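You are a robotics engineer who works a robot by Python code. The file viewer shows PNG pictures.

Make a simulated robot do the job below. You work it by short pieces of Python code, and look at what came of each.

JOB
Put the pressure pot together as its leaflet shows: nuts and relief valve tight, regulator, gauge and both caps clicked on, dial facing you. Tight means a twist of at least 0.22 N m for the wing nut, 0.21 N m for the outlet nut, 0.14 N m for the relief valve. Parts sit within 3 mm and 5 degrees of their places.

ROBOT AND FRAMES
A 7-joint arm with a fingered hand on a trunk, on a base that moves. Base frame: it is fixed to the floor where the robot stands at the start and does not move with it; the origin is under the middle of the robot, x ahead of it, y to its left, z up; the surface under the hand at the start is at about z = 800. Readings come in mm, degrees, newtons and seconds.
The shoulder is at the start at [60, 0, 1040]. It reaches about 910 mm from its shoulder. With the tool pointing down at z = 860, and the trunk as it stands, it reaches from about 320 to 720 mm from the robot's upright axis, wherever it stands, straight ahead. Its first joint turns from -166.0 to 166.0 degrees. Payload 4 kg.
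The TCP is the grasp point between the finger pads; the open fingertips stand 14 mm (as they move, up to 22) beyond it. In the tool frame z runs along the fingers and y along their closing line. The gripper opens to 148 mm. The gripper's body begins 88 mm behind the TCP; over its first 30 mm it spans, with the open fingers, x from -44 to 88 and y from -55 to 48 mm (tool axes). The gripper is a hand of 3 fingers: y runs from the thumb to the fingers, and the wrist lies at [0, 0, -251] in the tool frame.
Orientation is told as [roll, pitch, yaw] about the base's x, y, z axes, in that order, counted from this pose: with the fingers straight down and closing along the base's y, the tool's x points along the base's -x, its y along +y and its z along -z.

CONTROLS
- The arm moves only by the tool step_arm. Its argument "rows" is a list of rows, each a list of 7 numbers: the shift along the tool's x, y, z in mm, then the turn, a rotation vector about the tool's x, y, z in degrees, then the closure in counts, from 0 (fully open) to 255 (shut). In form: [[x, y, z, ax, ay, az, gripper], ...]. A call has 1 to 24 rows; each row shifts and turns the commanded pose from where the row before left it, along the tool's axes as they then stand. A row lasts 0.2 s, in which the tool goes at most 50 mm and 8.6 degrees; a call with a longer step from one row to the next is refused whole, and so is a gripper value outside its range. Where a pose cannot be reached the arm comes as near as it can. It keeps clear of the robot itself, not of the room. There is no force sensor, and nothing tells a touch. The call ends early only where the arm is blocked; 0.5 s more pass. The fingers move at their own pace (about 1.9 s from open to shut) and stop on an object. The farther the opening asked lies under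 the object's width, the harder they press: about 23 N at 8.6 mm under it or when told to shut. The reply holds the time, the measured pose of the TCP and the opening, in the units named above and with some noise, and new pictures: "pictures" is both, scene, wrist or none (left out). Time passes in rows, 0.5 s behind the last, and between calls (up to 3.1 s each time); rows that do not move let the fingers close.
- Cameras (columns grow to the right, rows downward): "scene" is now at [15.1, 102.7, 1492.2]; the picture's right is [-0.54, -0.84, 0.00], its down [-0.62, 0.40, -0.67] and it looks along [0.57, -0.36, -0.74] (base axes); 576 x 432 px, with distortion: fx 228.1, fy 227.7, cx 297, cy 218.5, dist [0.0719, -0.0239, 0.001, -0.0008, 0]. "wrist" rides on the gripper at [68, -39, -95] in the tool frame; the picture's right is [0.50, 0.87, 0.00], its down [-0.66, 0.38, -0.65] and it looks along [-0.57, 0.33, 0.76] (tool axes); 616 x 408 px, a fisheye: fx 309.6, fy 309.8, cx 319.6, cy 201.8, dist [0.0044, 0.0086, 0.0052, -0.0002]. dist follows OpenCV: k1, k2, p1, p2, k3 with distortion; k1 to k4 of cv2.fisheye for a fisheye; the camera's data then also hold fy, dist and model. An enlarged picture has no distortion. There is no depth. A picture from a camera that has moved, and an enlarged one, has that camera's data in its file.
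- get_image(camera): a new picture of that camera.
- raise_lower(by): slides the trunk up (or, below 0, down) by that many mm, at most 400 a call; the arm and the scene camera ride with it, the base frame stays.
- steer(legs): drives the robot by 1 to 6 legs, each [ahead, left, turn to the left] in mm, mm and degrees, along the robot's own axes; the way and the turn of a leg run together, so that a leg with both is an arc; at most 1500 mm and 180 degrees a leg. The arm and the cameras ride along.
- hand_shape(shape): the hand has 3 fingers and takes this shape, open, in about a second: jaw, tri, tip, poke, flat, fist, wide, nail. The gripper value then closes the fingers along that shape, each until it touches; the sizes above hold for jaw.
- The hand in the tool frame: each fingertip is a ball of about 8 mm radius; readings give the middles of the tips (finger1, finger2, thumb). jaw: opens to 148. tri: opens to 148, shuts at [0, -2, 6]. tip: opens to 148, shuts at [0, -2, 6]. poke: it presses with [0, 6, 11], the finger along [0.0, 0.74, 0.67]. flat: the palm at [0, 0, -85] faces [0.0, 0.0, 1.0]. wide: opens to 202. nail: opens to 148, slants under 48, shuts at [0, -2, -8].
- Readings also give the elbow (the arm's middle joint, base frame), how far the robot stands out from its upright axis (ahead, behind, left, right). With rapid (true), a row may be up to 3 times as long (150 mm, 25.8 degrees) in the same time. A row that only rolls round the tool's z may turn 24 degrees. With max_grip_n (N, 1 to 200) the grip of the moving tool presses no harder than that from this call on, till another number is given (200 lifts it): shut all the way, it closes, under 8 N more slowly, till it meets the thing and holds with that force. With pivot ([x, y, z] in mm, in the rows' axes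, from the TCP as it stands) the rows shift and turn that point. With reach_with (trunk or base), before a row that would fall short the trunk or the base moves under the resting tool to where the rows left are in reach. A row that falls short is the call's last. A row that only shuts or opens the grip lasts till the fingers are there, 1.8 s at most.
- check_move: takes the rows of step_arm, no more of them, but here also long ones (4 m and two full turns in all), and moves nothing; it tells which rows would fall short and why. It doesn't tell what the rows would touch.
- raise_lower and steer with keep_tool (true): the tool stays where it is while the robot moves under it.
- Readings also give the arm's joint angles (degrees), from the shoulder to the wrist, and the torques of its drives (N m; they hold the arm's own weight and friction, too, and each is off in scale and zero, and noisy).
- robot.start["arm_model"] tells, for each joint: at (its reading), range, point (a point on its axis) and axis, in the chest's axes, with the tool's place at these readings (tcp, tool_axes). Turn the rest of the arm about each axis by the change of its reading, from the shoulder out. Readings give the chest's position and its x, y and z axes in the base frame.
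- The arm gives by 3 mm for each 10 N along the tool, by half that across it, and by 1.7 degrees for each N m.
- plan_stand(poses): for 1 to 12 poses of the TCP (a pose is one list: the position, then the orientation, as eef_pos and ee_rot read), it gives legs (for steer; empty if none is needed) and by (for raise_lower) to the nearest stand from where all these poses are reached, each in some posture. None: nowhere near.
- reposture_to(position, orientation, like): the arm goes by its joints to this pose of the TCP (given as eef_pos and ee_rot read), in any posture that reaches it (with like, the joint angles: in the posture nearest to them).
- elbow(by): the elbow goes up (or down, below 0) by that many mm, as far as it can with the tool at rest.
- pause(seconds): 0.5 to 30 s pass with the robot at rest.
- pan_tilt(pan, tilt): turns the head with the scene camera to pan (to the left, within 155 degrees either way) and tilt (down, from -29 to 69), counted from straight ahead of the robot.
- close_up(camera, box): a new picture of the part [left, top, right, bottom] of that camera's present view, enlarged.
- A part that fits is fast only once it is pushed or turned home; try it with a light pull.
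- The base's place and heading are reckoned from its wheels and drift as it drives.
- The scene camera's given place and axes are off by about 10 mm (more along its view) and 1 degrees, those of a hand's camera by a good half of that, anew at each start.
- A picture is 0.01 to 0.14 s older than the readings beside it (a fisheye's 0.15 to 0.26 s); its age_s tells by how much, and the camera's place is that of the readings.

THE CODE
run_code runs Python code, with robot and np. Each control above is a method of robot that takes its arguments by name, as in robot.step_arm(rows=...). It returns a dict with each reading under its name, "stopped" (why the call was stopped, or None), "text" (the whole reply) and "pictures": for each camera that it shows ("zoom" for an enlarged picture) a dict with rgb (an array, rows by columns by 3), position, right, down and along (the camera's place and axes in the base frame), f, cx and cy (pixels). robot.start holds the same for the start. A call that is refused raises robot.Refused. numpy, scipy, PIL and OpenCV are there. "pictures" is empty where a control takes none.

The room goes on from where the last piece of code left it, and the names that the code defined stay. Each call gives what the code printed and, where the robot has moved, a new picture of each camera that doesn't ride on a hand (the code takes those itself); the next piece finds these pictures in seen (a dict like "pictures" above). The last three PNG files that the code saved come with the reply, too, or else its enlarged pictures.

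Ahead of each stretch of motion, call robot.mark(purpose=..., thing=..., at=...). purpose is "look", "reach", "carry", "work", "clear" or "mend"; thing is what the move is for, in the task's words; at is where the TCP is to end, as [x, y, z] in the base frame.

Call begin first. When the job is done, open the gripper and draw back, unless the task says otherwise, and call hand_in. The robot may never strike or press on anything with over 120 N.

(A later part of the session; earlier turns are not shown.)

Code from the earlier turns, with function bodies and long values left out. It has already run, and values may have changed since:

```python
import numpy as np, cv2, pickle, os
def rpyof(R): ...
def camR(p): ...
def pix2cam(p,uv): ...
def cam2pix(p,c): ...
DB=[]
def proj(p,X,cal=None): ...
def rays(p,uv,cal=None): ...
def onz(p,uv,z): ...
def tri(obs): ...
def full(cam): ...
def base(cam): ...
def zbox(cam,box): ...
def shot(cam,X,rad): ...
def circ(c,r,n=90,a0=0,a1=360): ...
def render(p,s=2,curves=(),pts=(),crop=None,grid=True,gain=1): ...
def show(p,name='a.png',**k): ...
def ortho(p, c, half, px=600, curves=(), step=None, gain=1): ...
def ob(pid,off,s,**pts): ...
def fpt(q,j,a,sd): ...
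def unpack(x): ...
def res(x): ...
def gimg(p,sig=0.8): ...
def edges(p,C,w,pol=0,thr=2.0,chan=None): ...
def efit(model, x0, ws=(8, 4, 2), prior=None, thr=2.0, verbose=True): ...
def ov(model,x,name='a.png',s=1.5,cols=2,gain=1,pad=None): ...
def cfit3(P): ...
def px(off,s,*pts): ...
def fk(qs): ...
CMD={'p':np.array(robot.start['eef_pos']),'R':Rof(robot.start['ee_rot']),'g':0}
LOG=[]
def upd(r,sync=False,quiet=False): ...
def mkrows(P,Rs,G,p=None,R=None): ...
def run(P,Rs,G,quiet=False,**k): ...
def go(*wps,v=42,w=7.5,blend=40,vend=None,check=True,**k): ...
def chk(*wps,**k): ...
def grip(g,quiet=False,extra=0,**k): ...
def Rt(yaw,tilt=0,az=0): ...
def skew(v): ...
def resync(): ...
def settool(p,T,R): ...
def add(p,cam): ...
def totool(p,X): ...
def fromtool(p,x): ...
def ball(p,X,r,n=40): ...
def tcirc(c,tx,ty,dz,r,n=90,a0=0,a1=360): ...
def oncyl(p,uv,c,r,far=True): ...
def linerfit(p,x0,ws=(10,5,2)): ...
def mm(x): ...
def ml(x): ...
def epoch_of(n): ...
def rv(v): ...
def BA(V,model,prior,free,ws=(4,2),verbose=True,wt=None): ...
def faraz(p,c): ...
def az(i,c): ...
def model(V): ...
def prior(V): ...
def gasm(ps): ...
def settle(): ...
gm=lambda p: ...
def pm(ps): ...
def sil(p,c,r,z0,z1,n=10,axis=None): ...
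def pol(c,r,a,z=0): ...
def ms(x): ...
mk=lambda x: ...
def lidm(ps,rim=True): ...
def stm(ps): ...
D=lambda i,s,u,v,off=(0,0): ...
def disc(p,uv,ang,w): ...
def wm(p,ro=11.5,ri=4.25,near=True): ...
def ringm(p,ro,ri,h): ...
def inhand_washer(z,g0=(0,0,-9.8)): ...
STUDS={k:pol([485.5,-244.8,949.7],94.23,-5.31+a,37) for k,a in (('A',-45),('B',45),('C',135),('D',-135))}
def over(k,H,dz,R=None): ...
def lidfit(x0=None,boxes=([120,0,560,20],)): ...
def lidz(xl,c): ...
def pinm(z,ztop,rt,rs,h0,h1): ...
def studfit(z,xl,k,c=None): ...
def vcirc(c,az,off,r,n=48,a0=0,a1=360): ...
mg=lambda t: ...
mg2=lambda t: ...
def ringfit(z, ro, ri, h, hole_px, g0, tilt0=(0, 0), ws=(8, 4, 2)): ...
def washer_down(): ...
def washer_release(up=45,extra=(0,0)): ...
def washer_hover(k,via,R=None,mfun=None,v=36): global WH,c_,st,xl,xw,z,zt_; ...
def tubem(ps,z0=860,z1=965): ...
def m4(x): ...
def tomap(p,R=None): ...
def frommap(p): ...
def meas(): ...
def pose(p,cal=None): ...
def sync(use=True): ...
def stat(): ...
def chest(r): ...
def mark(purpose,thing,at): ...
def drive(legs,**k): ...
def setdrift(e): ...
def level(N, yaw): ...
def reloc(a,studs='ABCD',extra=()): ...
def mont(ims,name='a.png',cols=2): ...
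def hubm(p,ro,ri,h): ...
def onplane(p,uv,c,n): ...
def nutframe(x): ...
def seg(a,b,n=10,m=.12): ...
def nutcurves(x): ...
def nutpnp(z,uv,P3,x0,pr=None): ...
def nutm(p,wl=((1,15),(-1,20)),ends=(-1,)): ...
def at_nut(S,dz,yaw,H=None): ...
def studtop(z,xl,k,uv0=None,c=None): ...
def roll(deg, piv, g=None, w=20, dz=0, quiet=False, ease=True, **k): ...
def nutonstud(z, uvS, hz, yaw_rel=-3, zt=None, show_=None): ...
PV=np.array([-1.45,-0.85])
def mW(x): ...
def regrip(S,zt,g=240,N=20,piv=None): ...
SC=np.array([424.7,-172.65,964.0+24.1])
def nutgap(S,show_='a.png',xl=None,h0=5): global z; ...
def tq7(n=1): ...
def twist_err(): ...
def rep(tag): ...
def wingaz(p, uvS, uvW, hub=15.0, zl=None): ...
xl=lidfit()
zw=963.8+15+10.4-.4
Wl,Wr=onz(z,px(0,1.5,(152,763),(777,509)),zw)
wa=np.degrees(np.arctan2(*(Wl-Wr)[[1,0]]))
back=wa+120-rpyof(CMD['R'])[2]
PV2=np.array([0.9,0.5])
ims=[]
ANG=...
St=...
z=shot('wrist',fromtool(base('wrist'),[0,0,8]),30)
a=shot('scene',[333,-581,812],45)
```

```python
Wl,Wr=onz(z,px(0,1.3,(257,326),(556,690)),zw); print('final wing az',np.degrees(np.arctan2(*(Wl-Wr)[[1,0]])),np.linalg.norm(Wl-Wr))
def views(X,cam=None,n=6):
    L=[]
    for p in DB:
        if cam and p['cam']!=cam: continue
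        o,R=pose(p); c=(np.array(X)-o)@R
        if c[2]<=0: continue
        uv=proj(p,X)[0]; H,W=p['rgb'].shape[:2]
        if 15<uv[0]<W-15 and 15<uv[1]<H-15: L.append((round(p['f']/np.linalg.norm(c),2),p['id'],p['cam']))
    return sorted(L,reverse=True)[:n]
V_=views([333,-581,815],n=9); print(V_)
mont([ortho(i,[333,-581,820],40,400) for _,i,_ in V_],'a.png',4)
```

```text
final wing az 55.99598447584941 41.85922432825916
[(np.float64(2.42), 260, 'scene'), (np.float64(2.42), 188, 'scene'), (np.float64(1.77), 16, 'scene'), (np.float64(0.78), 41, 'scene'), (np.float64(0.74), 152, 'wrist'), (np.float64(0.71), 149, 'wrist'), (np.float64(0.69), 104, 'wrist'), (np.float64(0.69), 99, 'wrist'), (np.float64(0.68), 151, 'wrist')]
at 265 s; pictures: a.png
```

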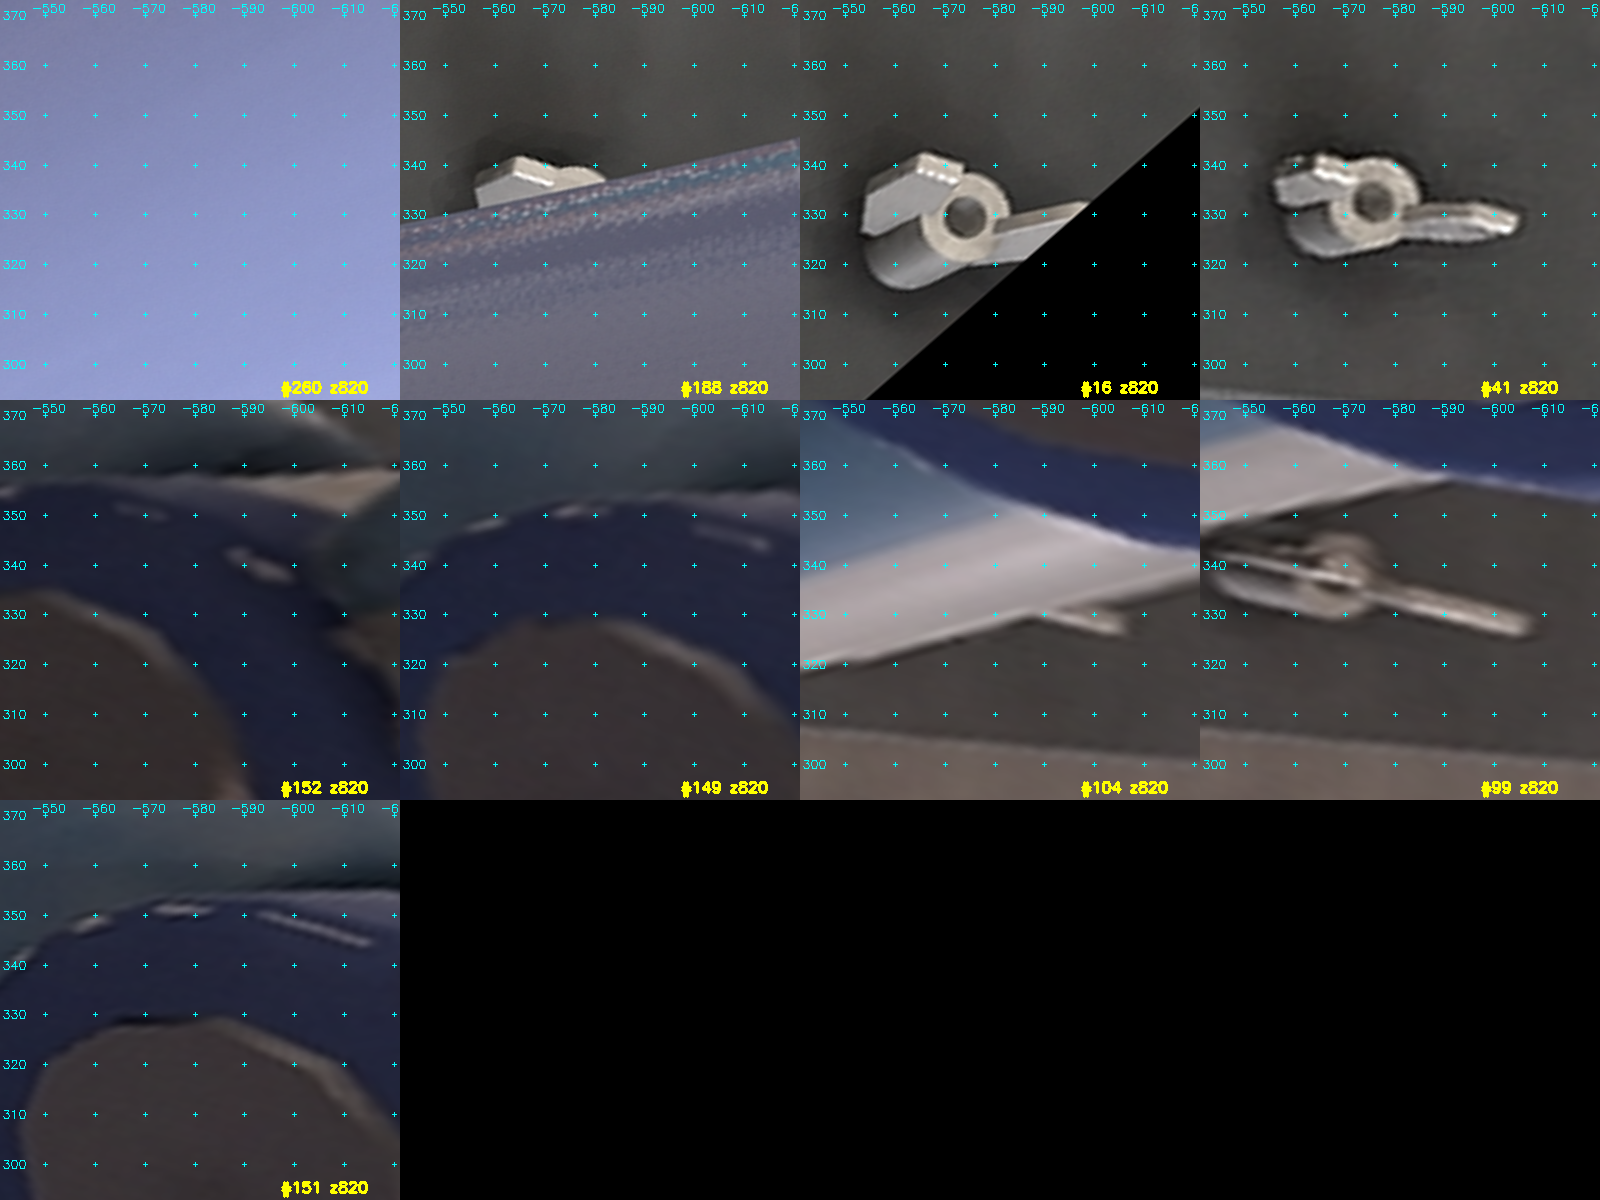

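```python
p2=np.array([334.2,-582.3,846])
wps=[([424,-174,1022],Rt(180),165),([385,-380,1015],Rt(235),170),([338,-570,885],Rt(305),175),(p2,Rt(312.6),175)]
chk(*wps,w=8.3)
mark('reach','wing nut',[334,-582,817])
go(*wps,w=8.3,blend=45); settle(); sync()
z=shot('wrist',[334,-582,812],34); show(z,'a.png',s=1.5,curves=nutcurves(np.r_[334,-582,812.8,0,0,252.6]))
```

```text
19 rows: every row is in reach
fingertips at the last pose, as now bent (base frame): [[327.0, -549.0, 840.0], [367.0, -594.0, 840.0], [309.0, -607.0, 839.0]]
t 268.9 pos [ 335.3  -582.72  844.9 ] rot [ -0.     0.1  -47.32] err [ 1.1  -0.42 -1.1 ] [0.07 0.07 0.08] gap 47.4 g 175 
  q [-74.5, -74.5, -119.0, 84.6, -69.7, 63.8, -72.6] tq [0.1, 17.89, 6.87, -2.47, -0.12, 0.0, 0.0] 
  tips [[27.2, 15.5, 6.0], [-26.8, 15.2, 6.1], [0.0, -32.8, 6.0]] chest [92.2, -79.8, 1154.2]
at 269 s; pictures: scene, a.png
```

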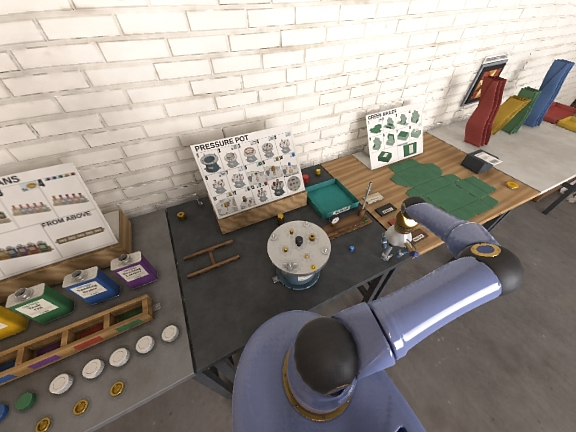

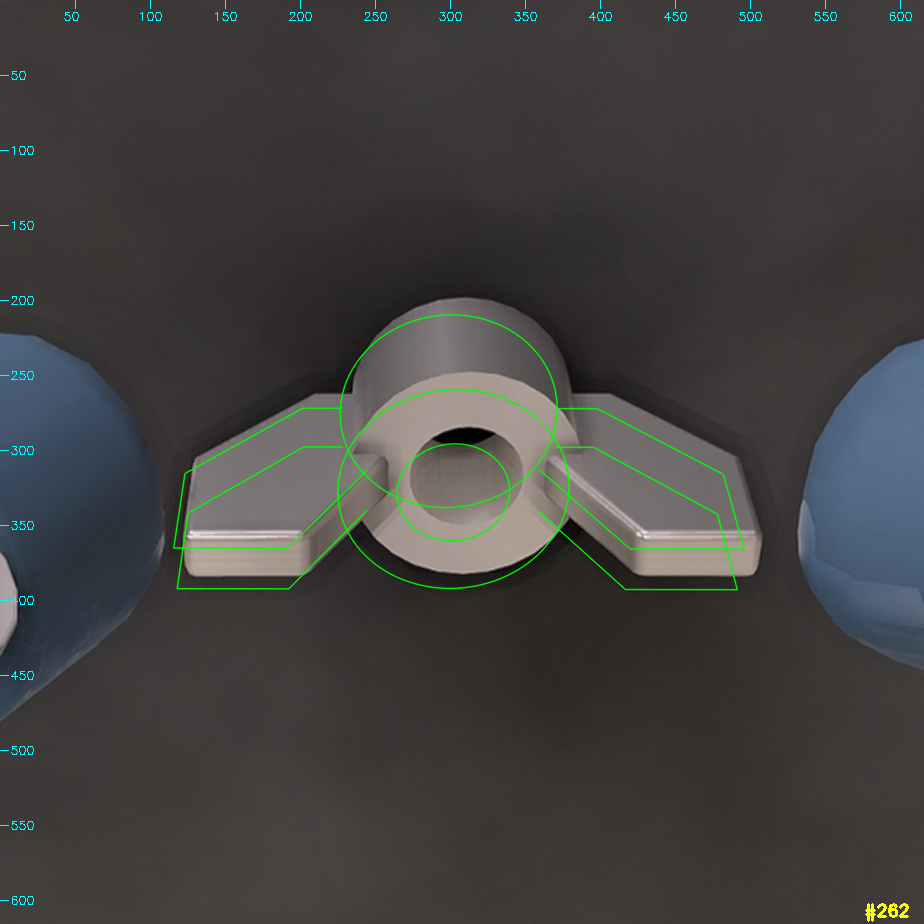

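```python
def nutfree(p):
    def m(x):
        xn=np.r_[x[:3],0,0,x[3]]; f=nutframe(xn); o,_=pose(p)
        a=np.degrees(np.arctan2(o[1]-x[1],o[0]-x[0]))-x[3]; a=(a+180)%360-180; sg=np.sign(a)
        M=[(p,f(circ([0,0,0],4.39,50)),0),(p,f(circ([0,0,-12.1],9,30,a-60,a+60)),0),(p,f(circ([0,0,0],9,30,a-55,a+55)),0),(p,f(circ([0,0,0],9,30,a+130,a+230)),0)]
        for s in (1,-1): M+=[(p,f(seg([s*12.5,-sg*1.8,10.4],[s*20.8,-sg*1.8,10.4],12)),0),(p,f(seg([s*12,sg*1.8,-10],[s*20.8,sg*1.8,.1],12)),0)]
        return M
    return m
c=onz(z,px(0,1.5,(466,475)),812.8)[0]
t2=efit(nutfree(z),np.r_[c,252.6],ws=(6,3,2)); show(z,'b.png',s=1.5,curves=nutcurves(np.r_[t2[:3],0,0,t2[3]]))
assert abs(t2[2]-812.5)<2.5 and abs(t2[3]-252.6)<6
R=Rt(t2[3]+60); p=t2[:3]-R@np.array([-1.3,0.2,4.0])
mark('reach','wing nut',p)
go((p,R,192),v=14,vend=4,quiet=True)
grip(232,max_grip_n=12); settle()
z=shot('wrist',fromtool(base('wrist'),[0,0,4]),38); show(z,'a.png',s=1.5)
```

```text
fit [ 332.9  -580.63  812.8   252.53] n 176 of 188 med 0.12 px in 0.90
t 271.9 pos [ 331.69 -580.13  817.4 ] rot [  0.1   -0.1  -47.42] err [-0.18 -0.32  0.6 ] [-0.01 -0.14  0.04] gap 20.4 g 232 
  q [-74.9, -77.0, -121.1, 84.5, -71.9, 61.2, -71.7] tq [0.12, 18.24, 6.55, -2.58, -0.06, 0.05, -0.01] 
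  tips [[10.7, 6.2, 3.4], [-13.0, 8.5, 3.6], [0.1, -14.9, 4.1]] chest [92.2, -79.9, 1154.2]
at 272 s; pictures: scene, b.png, a.png
```

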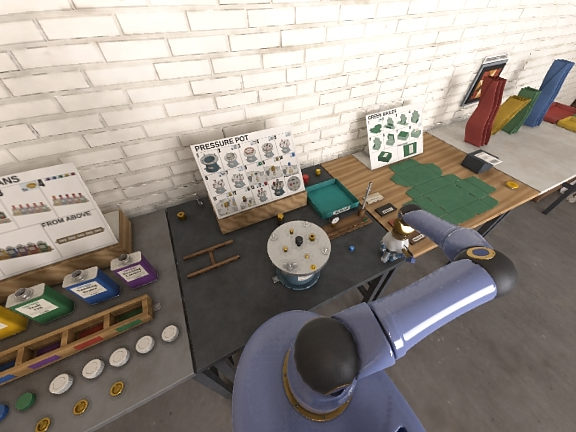

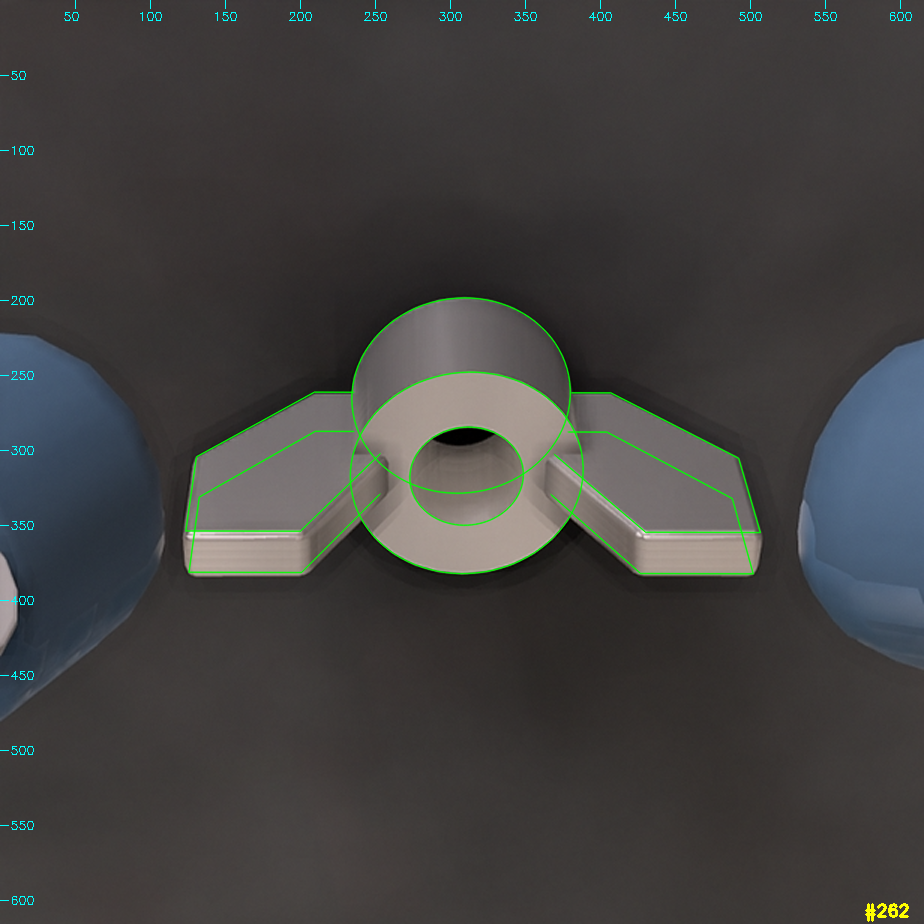

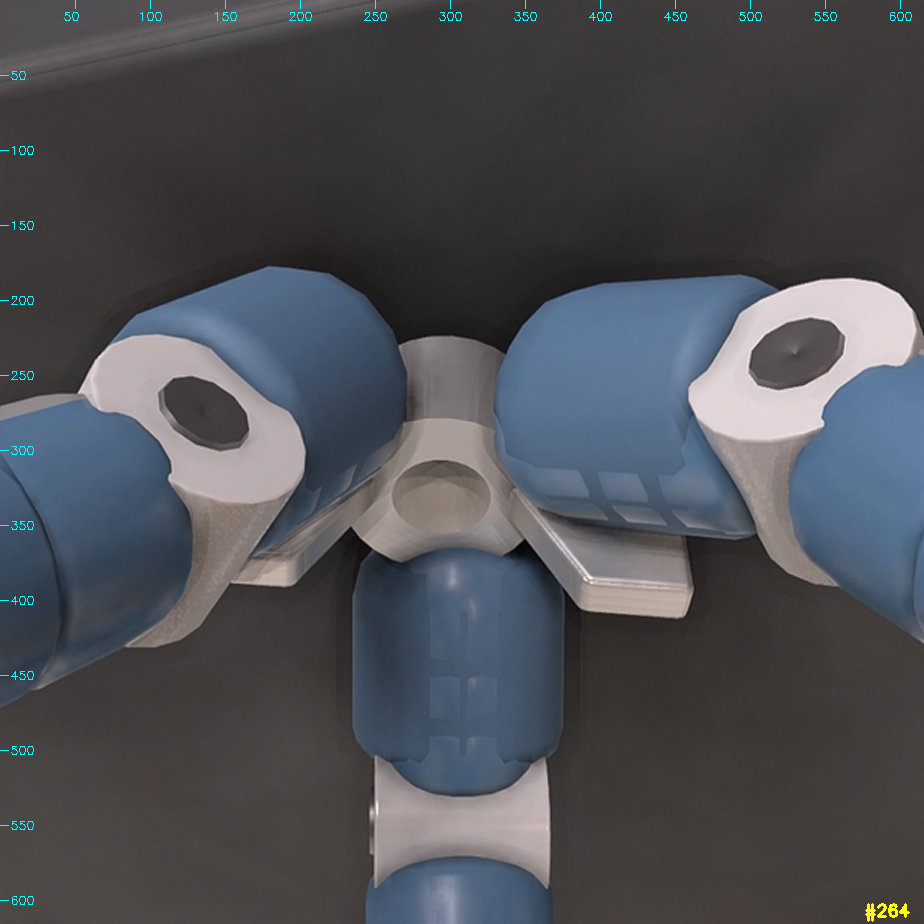

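```python
Hb=np.array([-1.65,-0.6,13.6]); SD=STUDS['D']+[-.5,-.2,1.3]
pD,R=at_nut(SD,26,88)
wps=[([334,-576,870],Rt(-36)),([375,-440,1020],Rt(25)),(pD+[-6,-22,6],Rt(78)),(pD,R)]
chk(*wps,w=8.3)
mark('carry','wing nut',SD+[0,0,-3])
go(*wps,w=8.3,blend=45); settle(); sync()
def nuthover(k):
    global z,xl
    xl=lidfit(); z=shot('wrist',fromtool(base('wrist'),[0,0,18]),40)
    best=None
    for H,yr in (([-1.95,0,1.83],-5),([-1.98,-1,1.4],-8.5),([-1.7,-1,1.4],-5.5)):
        x0=np.r_[fromtool(z,H),0,0,rpyof(z['TR'])[2]-60+yr]; m=nutm(z,((1,16),(-1,20)))
        xn=efit(m,x0,ws=(5,3,2),prior=lambda x:[(x[2]-x0[2])/1.5,x[3]/4,x[4]/4],verbose=False)
        sc=sum(np.sum(np.abs(np.sum((proj(z,c)-e[0])*e[1],1))[e[2]]<.7) for c in [k_[1] for k_ in m(xn)] for e in [edges(z,c,2)])
        if best is None or sc>best[0]: best=(sc,xn)
    xn=best[1]; S,_=studfit(z,xl,k); f=nutframe(xn); Hb=totool(z,f([0,0,-12.1]))
    print('score',best[0],xn,'Hb',Hb,'S',S,'rel',xn[5]-rpyof(z['TR'])[2]+60)
    show(z,'a.png',s=2.2,crop=(100,100,500,510),curves=nutcurves(xn)+[circ(S,3)],gain=1.3)
    return S,Hb
SD,Hb=nuthover('D')
```

```text
19 rows: every row is in reach
fingertips at the last pose, as now bent (base frame): [[406.0, -319.0, 1024.0], [405.0, -295.0, 1023.0], [428.0, -309.0, 1022.0]]
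t 276.7 pos [ 412.72 -305.82 1025.7 ] rot [-0.2   0.   87.78] err [ 0.89  0.99 -1.9 ] [-0.01 -0.2  -0.22] gap 18.2 g 232 
  q [-72.2, -63.5, -81.1, 126.0, -63.5, 81.2, -159.8] tq [0.38, 10.9, 6.5, -3.62, 0.0, -0.01, -0.05] 
  tips [[10.2, 5.9, 4.2], [-13.6, 7.1, 5.7], [0.0, -14.9, 4.6]] chest [92.1, -79.8, 1154.5] 
fit [ 482.26 -243.85  966.82   -2.14   -1.46] n 177 of 360 med 0.15 px in 0.90
fit [ 409.06 -301.91] n 12 of 48 med 0.80 px in 0.42
score 92 [ 412.5  -304.4  1024.51   -0.2     1.09   24.89] Hb [-2.24 -0.2  14.9 ] S [ 409.06 -301.91  991.31] rel -3.0857854658067794
at 277 s; pictures: scene, a.png
```

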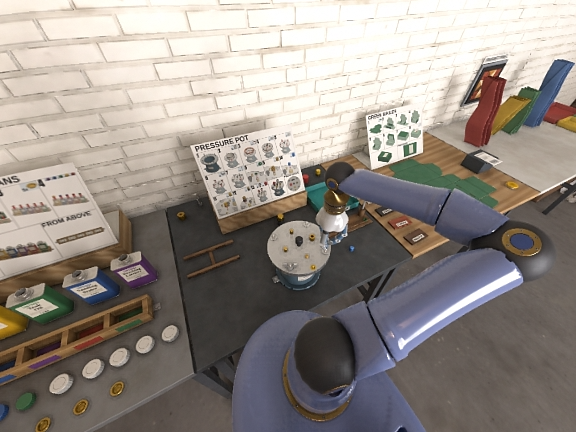

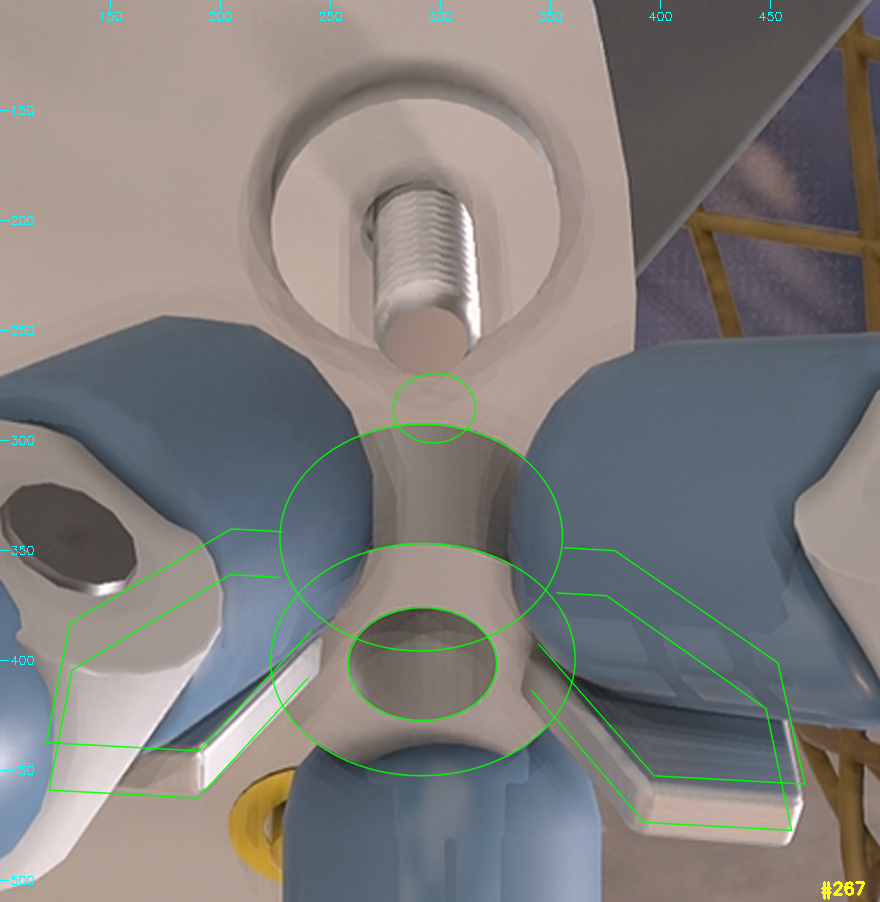

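```python
b=base('wrist'); z2=DB[z['id']-1]
mont([render(b,s=1.5,curves=[tcirc(xl[:3],xl[3],xl[4],0,110)]),render(z2,s=1.5,curves=[tcirc(xl[:3],xl[3],xl[4],0,110)])],'a.png',2)
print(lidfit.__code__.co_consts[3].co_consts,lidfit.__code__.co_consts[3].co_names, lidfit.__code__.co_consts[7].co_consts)
```

```text
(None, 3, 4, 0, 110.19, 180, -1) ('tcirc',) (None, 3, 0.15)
at 277 s; pictures: a.png
```

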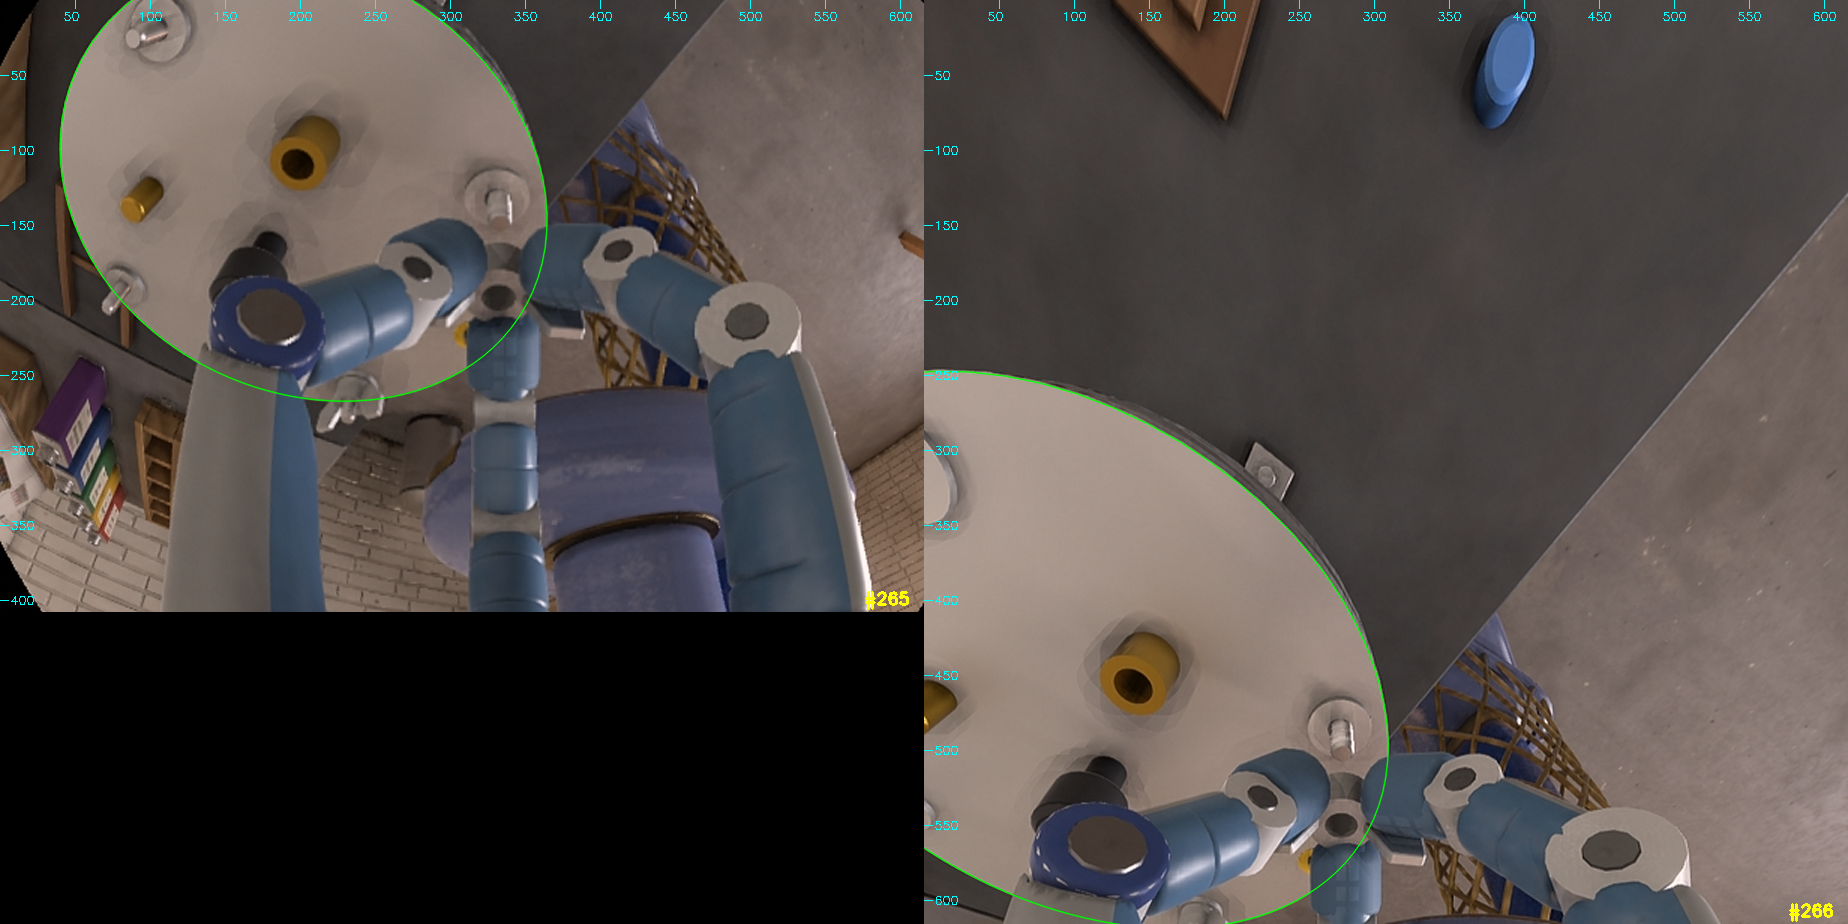

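```python
a=shot('scene',[486,-245,960],135); show(a,'a.png',s=2.8)
b1=zbox('scene',[203,168,257,208]); show(b1,'b.png',s=2.4)
```

```text
at 277 s; pictures: a.png, b.png
```

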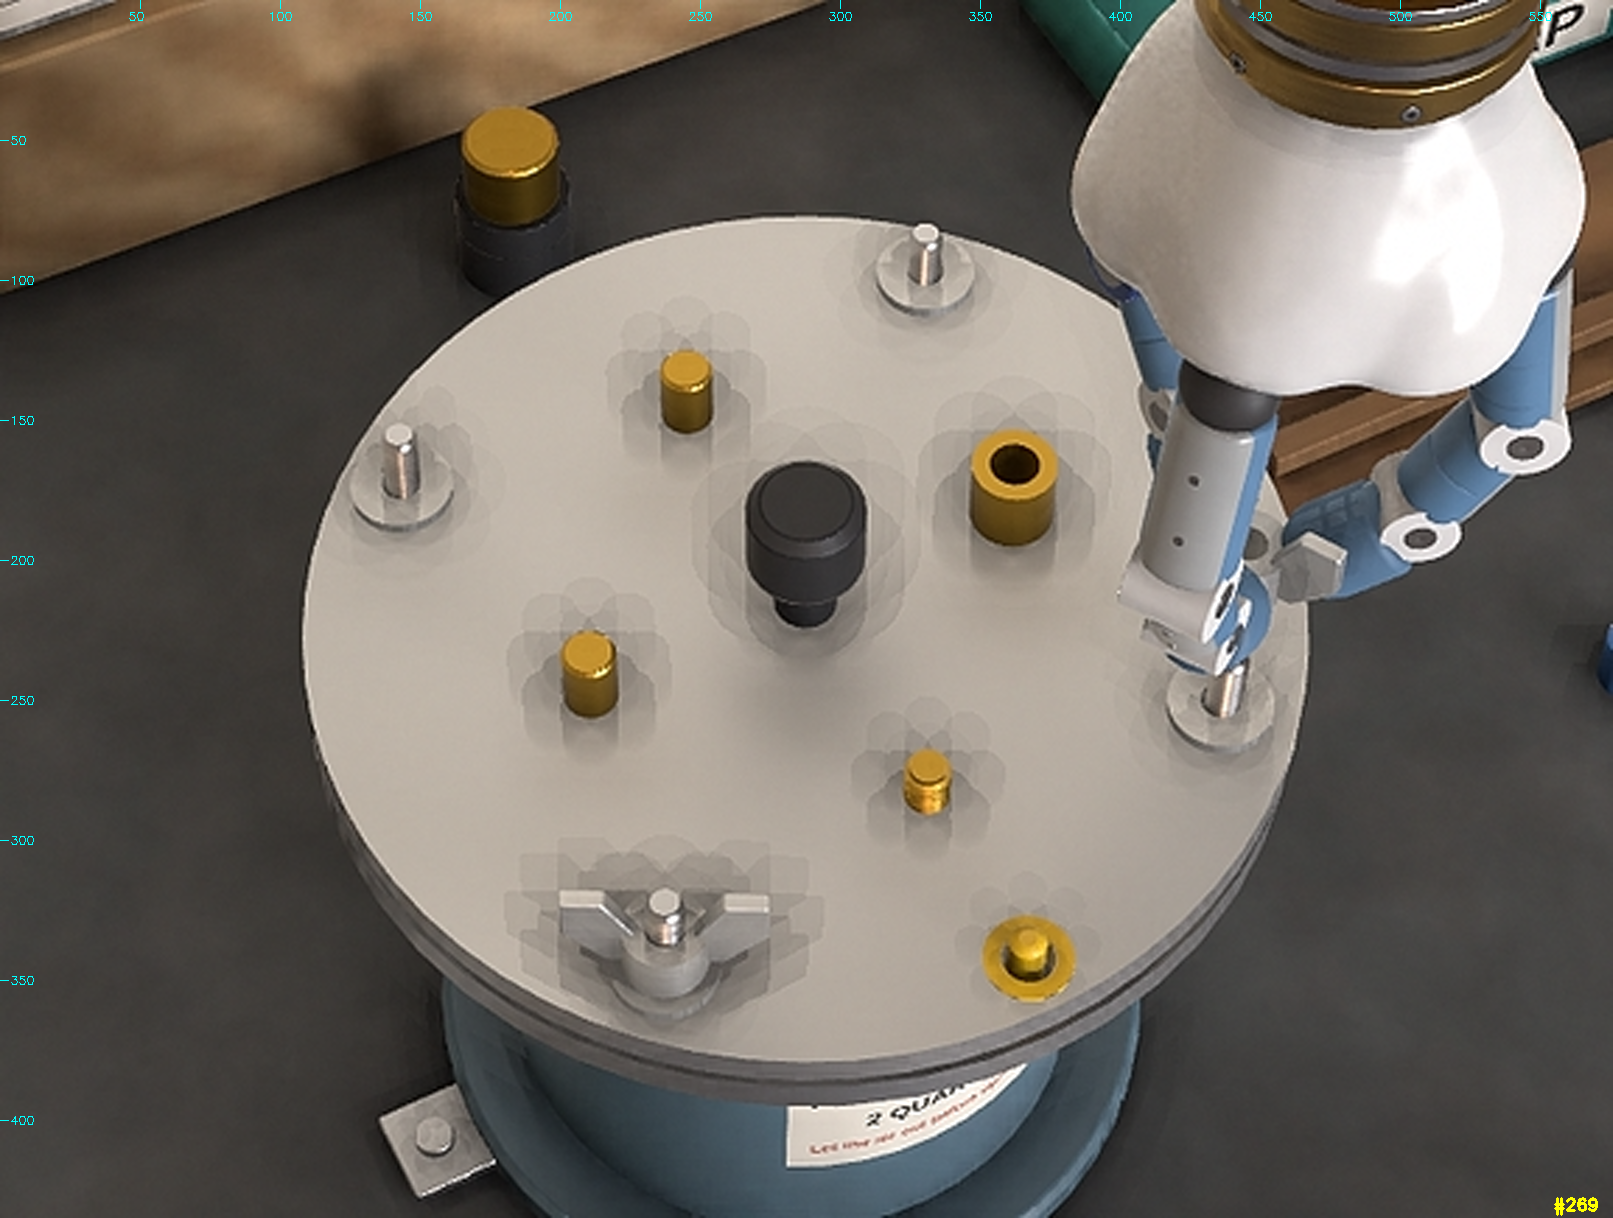

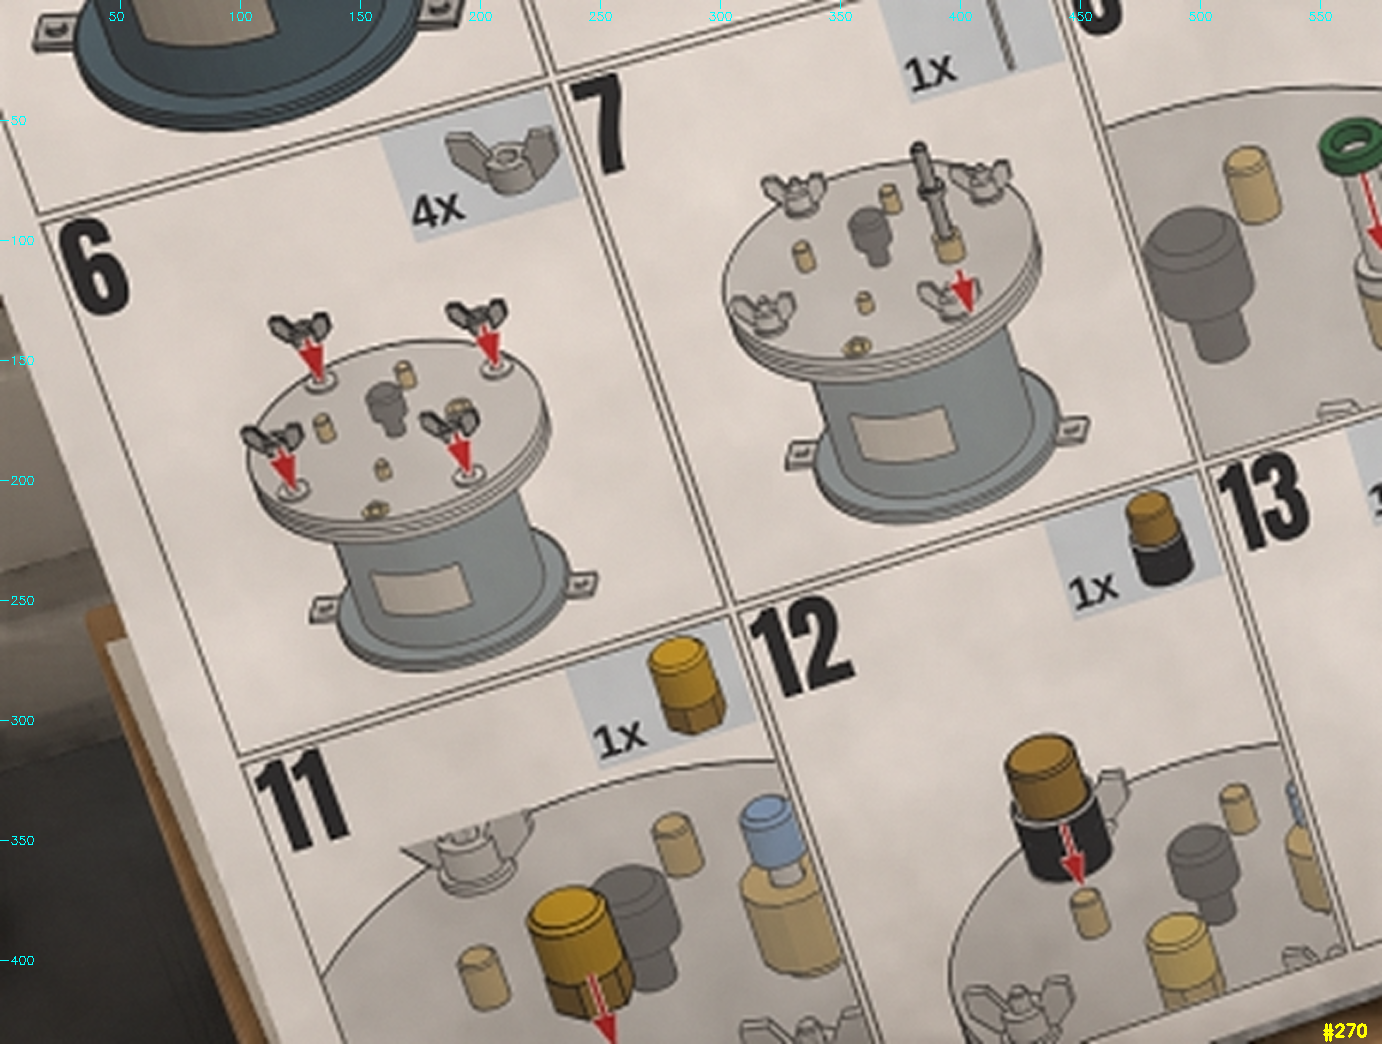

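```python
Hb=np.array([-2.0,-0.4,14.4]); SA=STUDS['A']+[-.4,-.1,1.3]
pA,R=at_nut(SA,26,98)
mark('carry','wing nut',SA+[0,0,-3])
go(((pA+CMD['p'])/2+[0,-4,5],Rt(93)),(pA,R),blend=60); settle(); sync()
def lidfit2(x0=None):
    b=base('wrist'); z2=zbox('wrist',[120,0,560,20])
    m=lambda x:[(p,tcirc(x[:3],x[3],x[4],0,110.19,180),-1) for p in (b,z2)]
    return efit(m,np.r_[485.2,-245,963.8,0,0] if x0 is None else x0,ws=(10,5,2),prior=lambda x:[(x[0]-485.2)/1.5,(x[1]+245)/1.5,x[3]/3,x[4]/3])
xl=lidfit2(np.r_[484.5,-244.5,966.8,-2,-1.5]); print([round(float(lidz(xl,STUDS[k])),2) for k in 'ABCD'])
z=shot('wrist',fromtool(base('wrist'),[0,0,18]),40)
show(z,'a.png',s=2,curves=[circ(SA,3)]); show(base('wrist'),'b.png',s=2,curves=[tcirc(xl[:3],xl[3],xl[4],0,110.19)])
```

```text
t 278.6 pos [ 546.74 -319.94 1028.  ] rot [ 0.   -0.3  97.98] err [ 1.58 -0.49 -0.4 ] [ 0.3   0.04 -0.02] gap 19.4 g 232 
  q [-97.2, -66.1, -90.3, 100.6, -66.3, 85.5, -171.4] tq [0.04, 15.12, 7.69, -3.09, -0.06, 0.01, -0.01] 
  tips [[9.8, 4.9, 4.5], [-12.8, 6.8, 4.5], [0.0, -14.9, 4.6]] chest [93.3, -79.1, 1155.7] 
fit [ 482.44 -244.82  967.56   -2.25   -1.54] n 216 of 360 med 0.18 px in 0.90
[972.1, 967.22, 963.18, 968.06]
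at 279 s; pictures: scene, a.png, b.png
```

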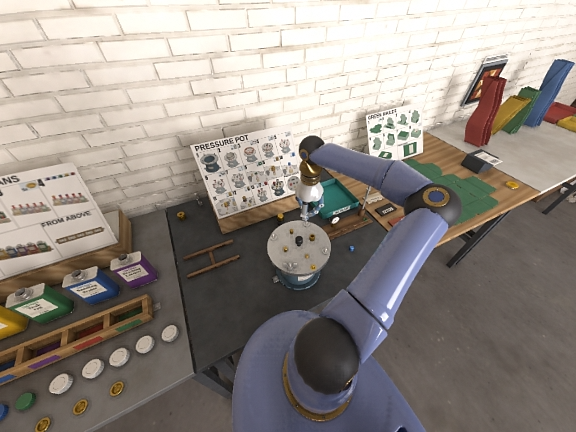

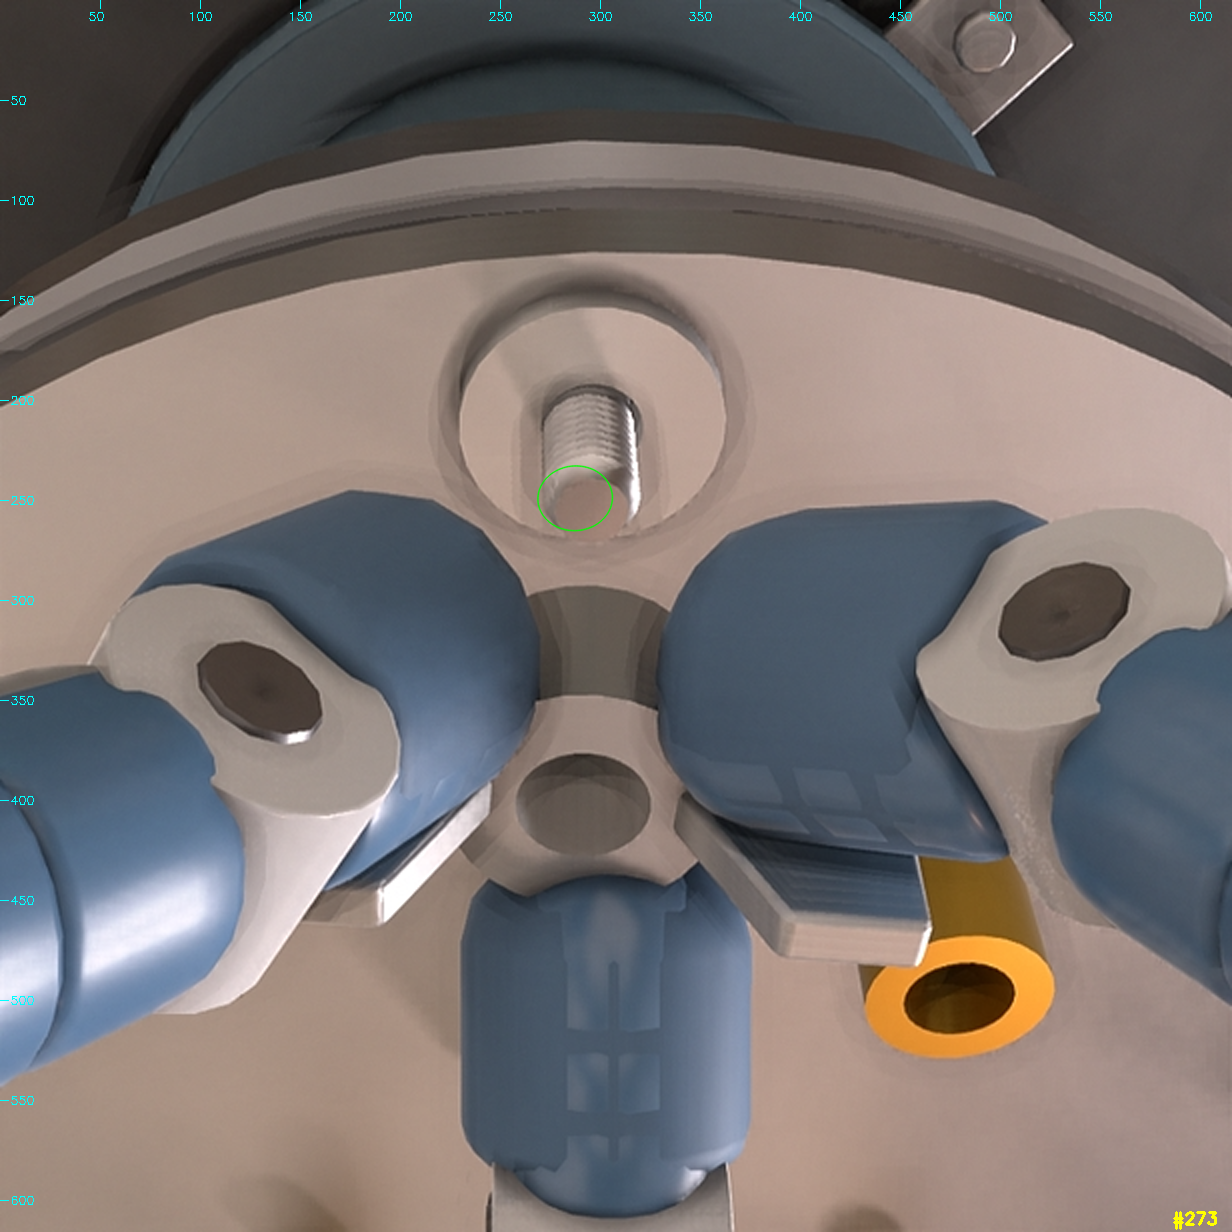

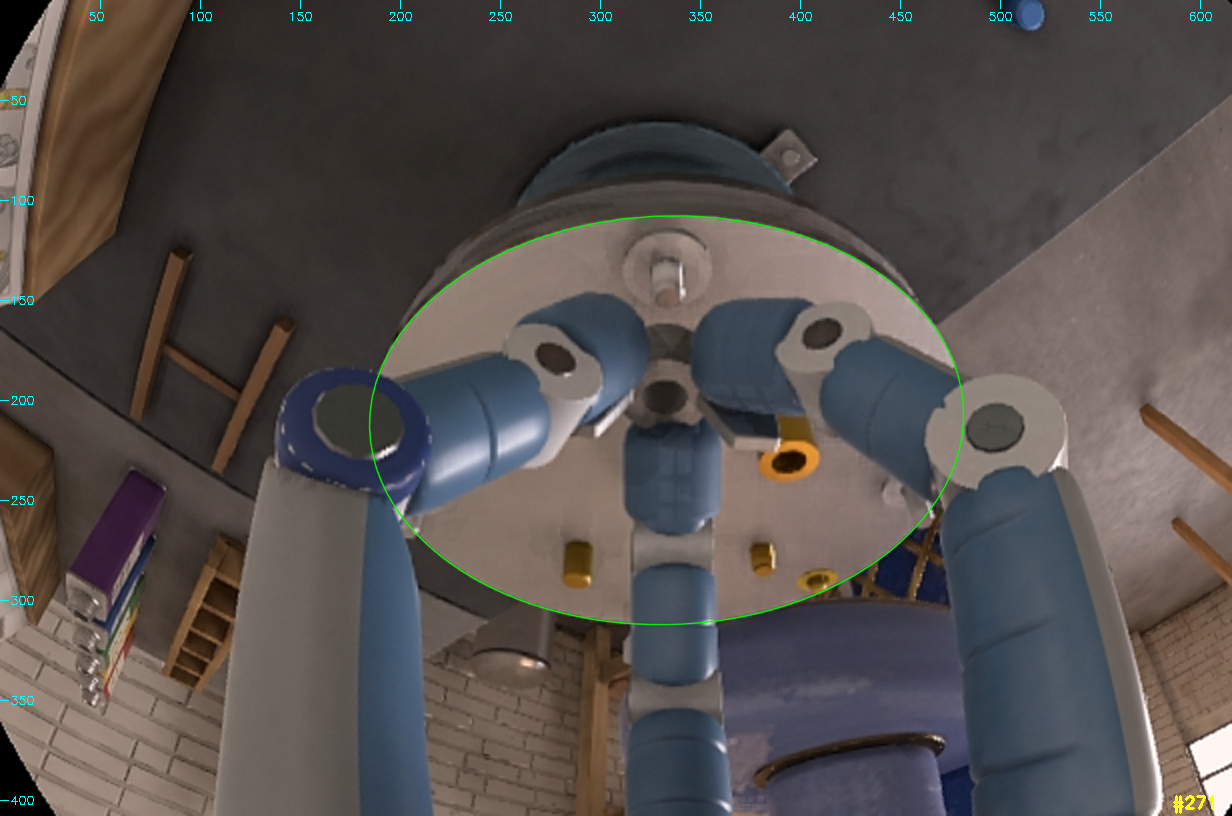

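```python
o,_=pose(z); ac=np.degrees(np.arctan2(o[1]-SA[1],o[0]-SA[0]))
zl=lidz(xl,SA)
def mS(x): return [(z,circ(x[:3],3.0,40),0)]+[(z,c,0) for c in sil(z,x[:2],4.0,zl+5,x[2]-3,10)]+[(z,tcirc([x[3],x[4],zl+2.9],xl[3],xl[4],0,11.5,60,ac-110,ac+110),0)]
c=onz(z,px(0,2,(590,507)),987.9)[0]
xs=efit(mS,np.r_[c,c[:2]],ws=(6,3,2),prior=lambda x:[(x[2]-987.9)/.6,(x[0]-x[3])/.2,(x[1]-x[4])/.2],thr=1)
def nutinhand(z):
    best=None
    for H,yr in (([-1.95,0,1.83],-5),([-1.98,-1,1.4],-8.5),([-1.7,-1,1.4],-5.5),([-2,-.3,2.2],-4)):
        x0=np.r_[fromtool(z,H),0,0,rpyof(z['TR'])[2]-60+yr]; m=nutm(z,((1,16),(-1,20)))
        xn=efit(m,x0,ws=(5,3,2),prior=lambda x:[(x[2]-x0[2])/.8,x[3]/4,x[4]/4],verbose=False)
        sc=sum(np.sum(np.abs(np.sum((proj(z,c)-e[0])*e[1],1))[e[2]]<.7) for c in [k_[1] for k_ in m(xn)] for e in [edges(z,c,2)])
        print(sc,totool(z,nutframe(xn)([0,0,-12.1])),xn[3:5],xn[5]-rpyof(z['TR'])[2]+60)
        if best is None or sc>best[0]: best=(sc,xn)
    return best[1]
xn=nutinhand(z)
show(z,'a.png',s=2.2,crop=(100,100,500,510),curves=nutcurves(xn)+[k[1] for k in mS(xs)],gain=1.3)
```

```text
fit [ 543.4  -317.29  987.93  543.27 -317.75] n 107 of 120 med 0.16 px in 0.90
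87 [-1.75 -0.57 14.03] [-0.47  1.03] -4.600731303513896
87 [-2.03 -0.28 14.58] [-0.86  1.33] -6.915569904728471
85 [-1.75 -0.64 13.95] [-0.26  0.88] -4.827444772543885
86 [-2.13 -0.4  14.61] [-0.33  0.63] -2.970487253887697
at 279 s; pictures: a.png
```

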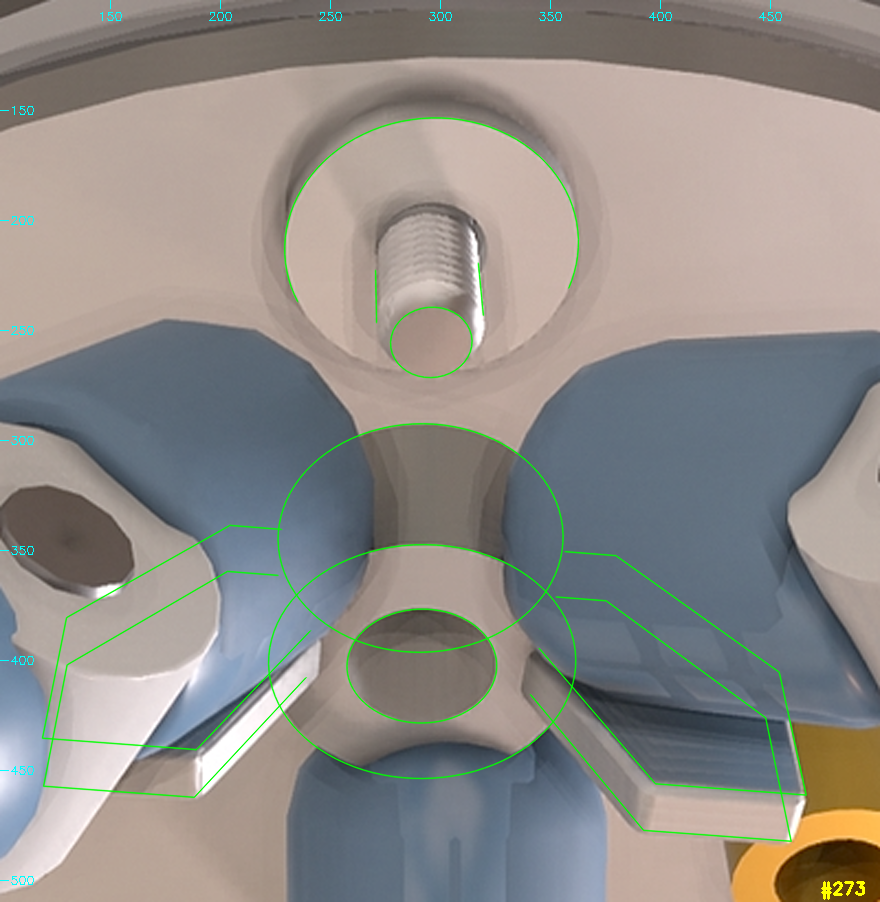

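```python
Hb=np.array([-1.8,-0.55,14.0]); SA=xs[:3].copy()
mark('carry','wing nut',at_nut(SA,-17,94)[0])
go(at_nut(SA,3,94),at_nut(SA,-9,94),v=7,vend=3,blend=2,quiet=True); stat()
go(at_nut(SA,-20.5,94)+(240,),v=2.5,vend=1.5,max_grip_n=20); settle()
xl=lidfit2(np.r_[482.5,-244.8,963.5,-1.5,-1.0]); print([round(float(lidz(xl,STUDS[k])),2) for k in 'ABCD'])
z=shot('wrist',fromtool(base('wrist'),[0,0,12]),34); show(z,'a.png',s=1.5); stat()
```

```text
t 280.8 pos [ 543.94 -319.64  993.3 ] rot [ 0.   -0.2  93.98] err [ 0.96 -0.51  0.37] [ 0.2   0.01 -0.02] gap 19.4 g 232 
  q [-97.0, -67.9, -93.8, 103.5, -69.1, 81.5, -166.1] tq [0.47, 14.57, 7.28, -2.55, -0.08, 0.02, 0.0] 
  tips [[11.0, 4.8, 3.6], [-13.3, 7.1, 4.3], [0.0, -14.9, 4.6]] chest [93.5, -79.1, 1155.7] 
t 282.5 pos [ 544.64 -319.24  984.5 ] rot [-0.2  -0.2  94.08] err [ 1.66 -0.11  3.07] [ 0.21 -0.19  0.08] gap 20.5 g 240 
  q [-97.2, -68.6, -94.7, 103.7, -70.0, 80.6, -165.9] tq [0.12, 12.5, 4.56, -1.73, -0.09, 0.08, 0.0] 
  tips [[9.9, 4.5, 3.4], [-12.0, 7.3, 4.8], [0.0, -15.5, 4.1]] chest [93.0, -78.8, 1155.8] 
fit [ 482.49 -243.79  962.76   -1.36   -0.74] n 113 of 360 med 0.16 px in 0.89
[965.32, 962.33, 960.34, 963.32]
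t 283.0 pos [ 544.54 -319.24  984.5 ] rot [-0.2  -0.2  94.08] err [ 1.56 -0.11  3.07] [ 0.21 -0.19  0.08] gap 20.5 g 240 
  q [-97.2, -68.5, -94.7, 103.7, -70.0, 80.6, -165.9] tq [0.13, 12.42, 4.66, -1.71, -0.11, 0.0, 0.0] 
  tips [[9.9, 4.5, 3.4], [-12.0, 7.3, 4.8], [0.0, -15.5, 4.1]] chest [93.0, -78.9, 1155.7]
at 283 s; pictures: scene, a.png
```

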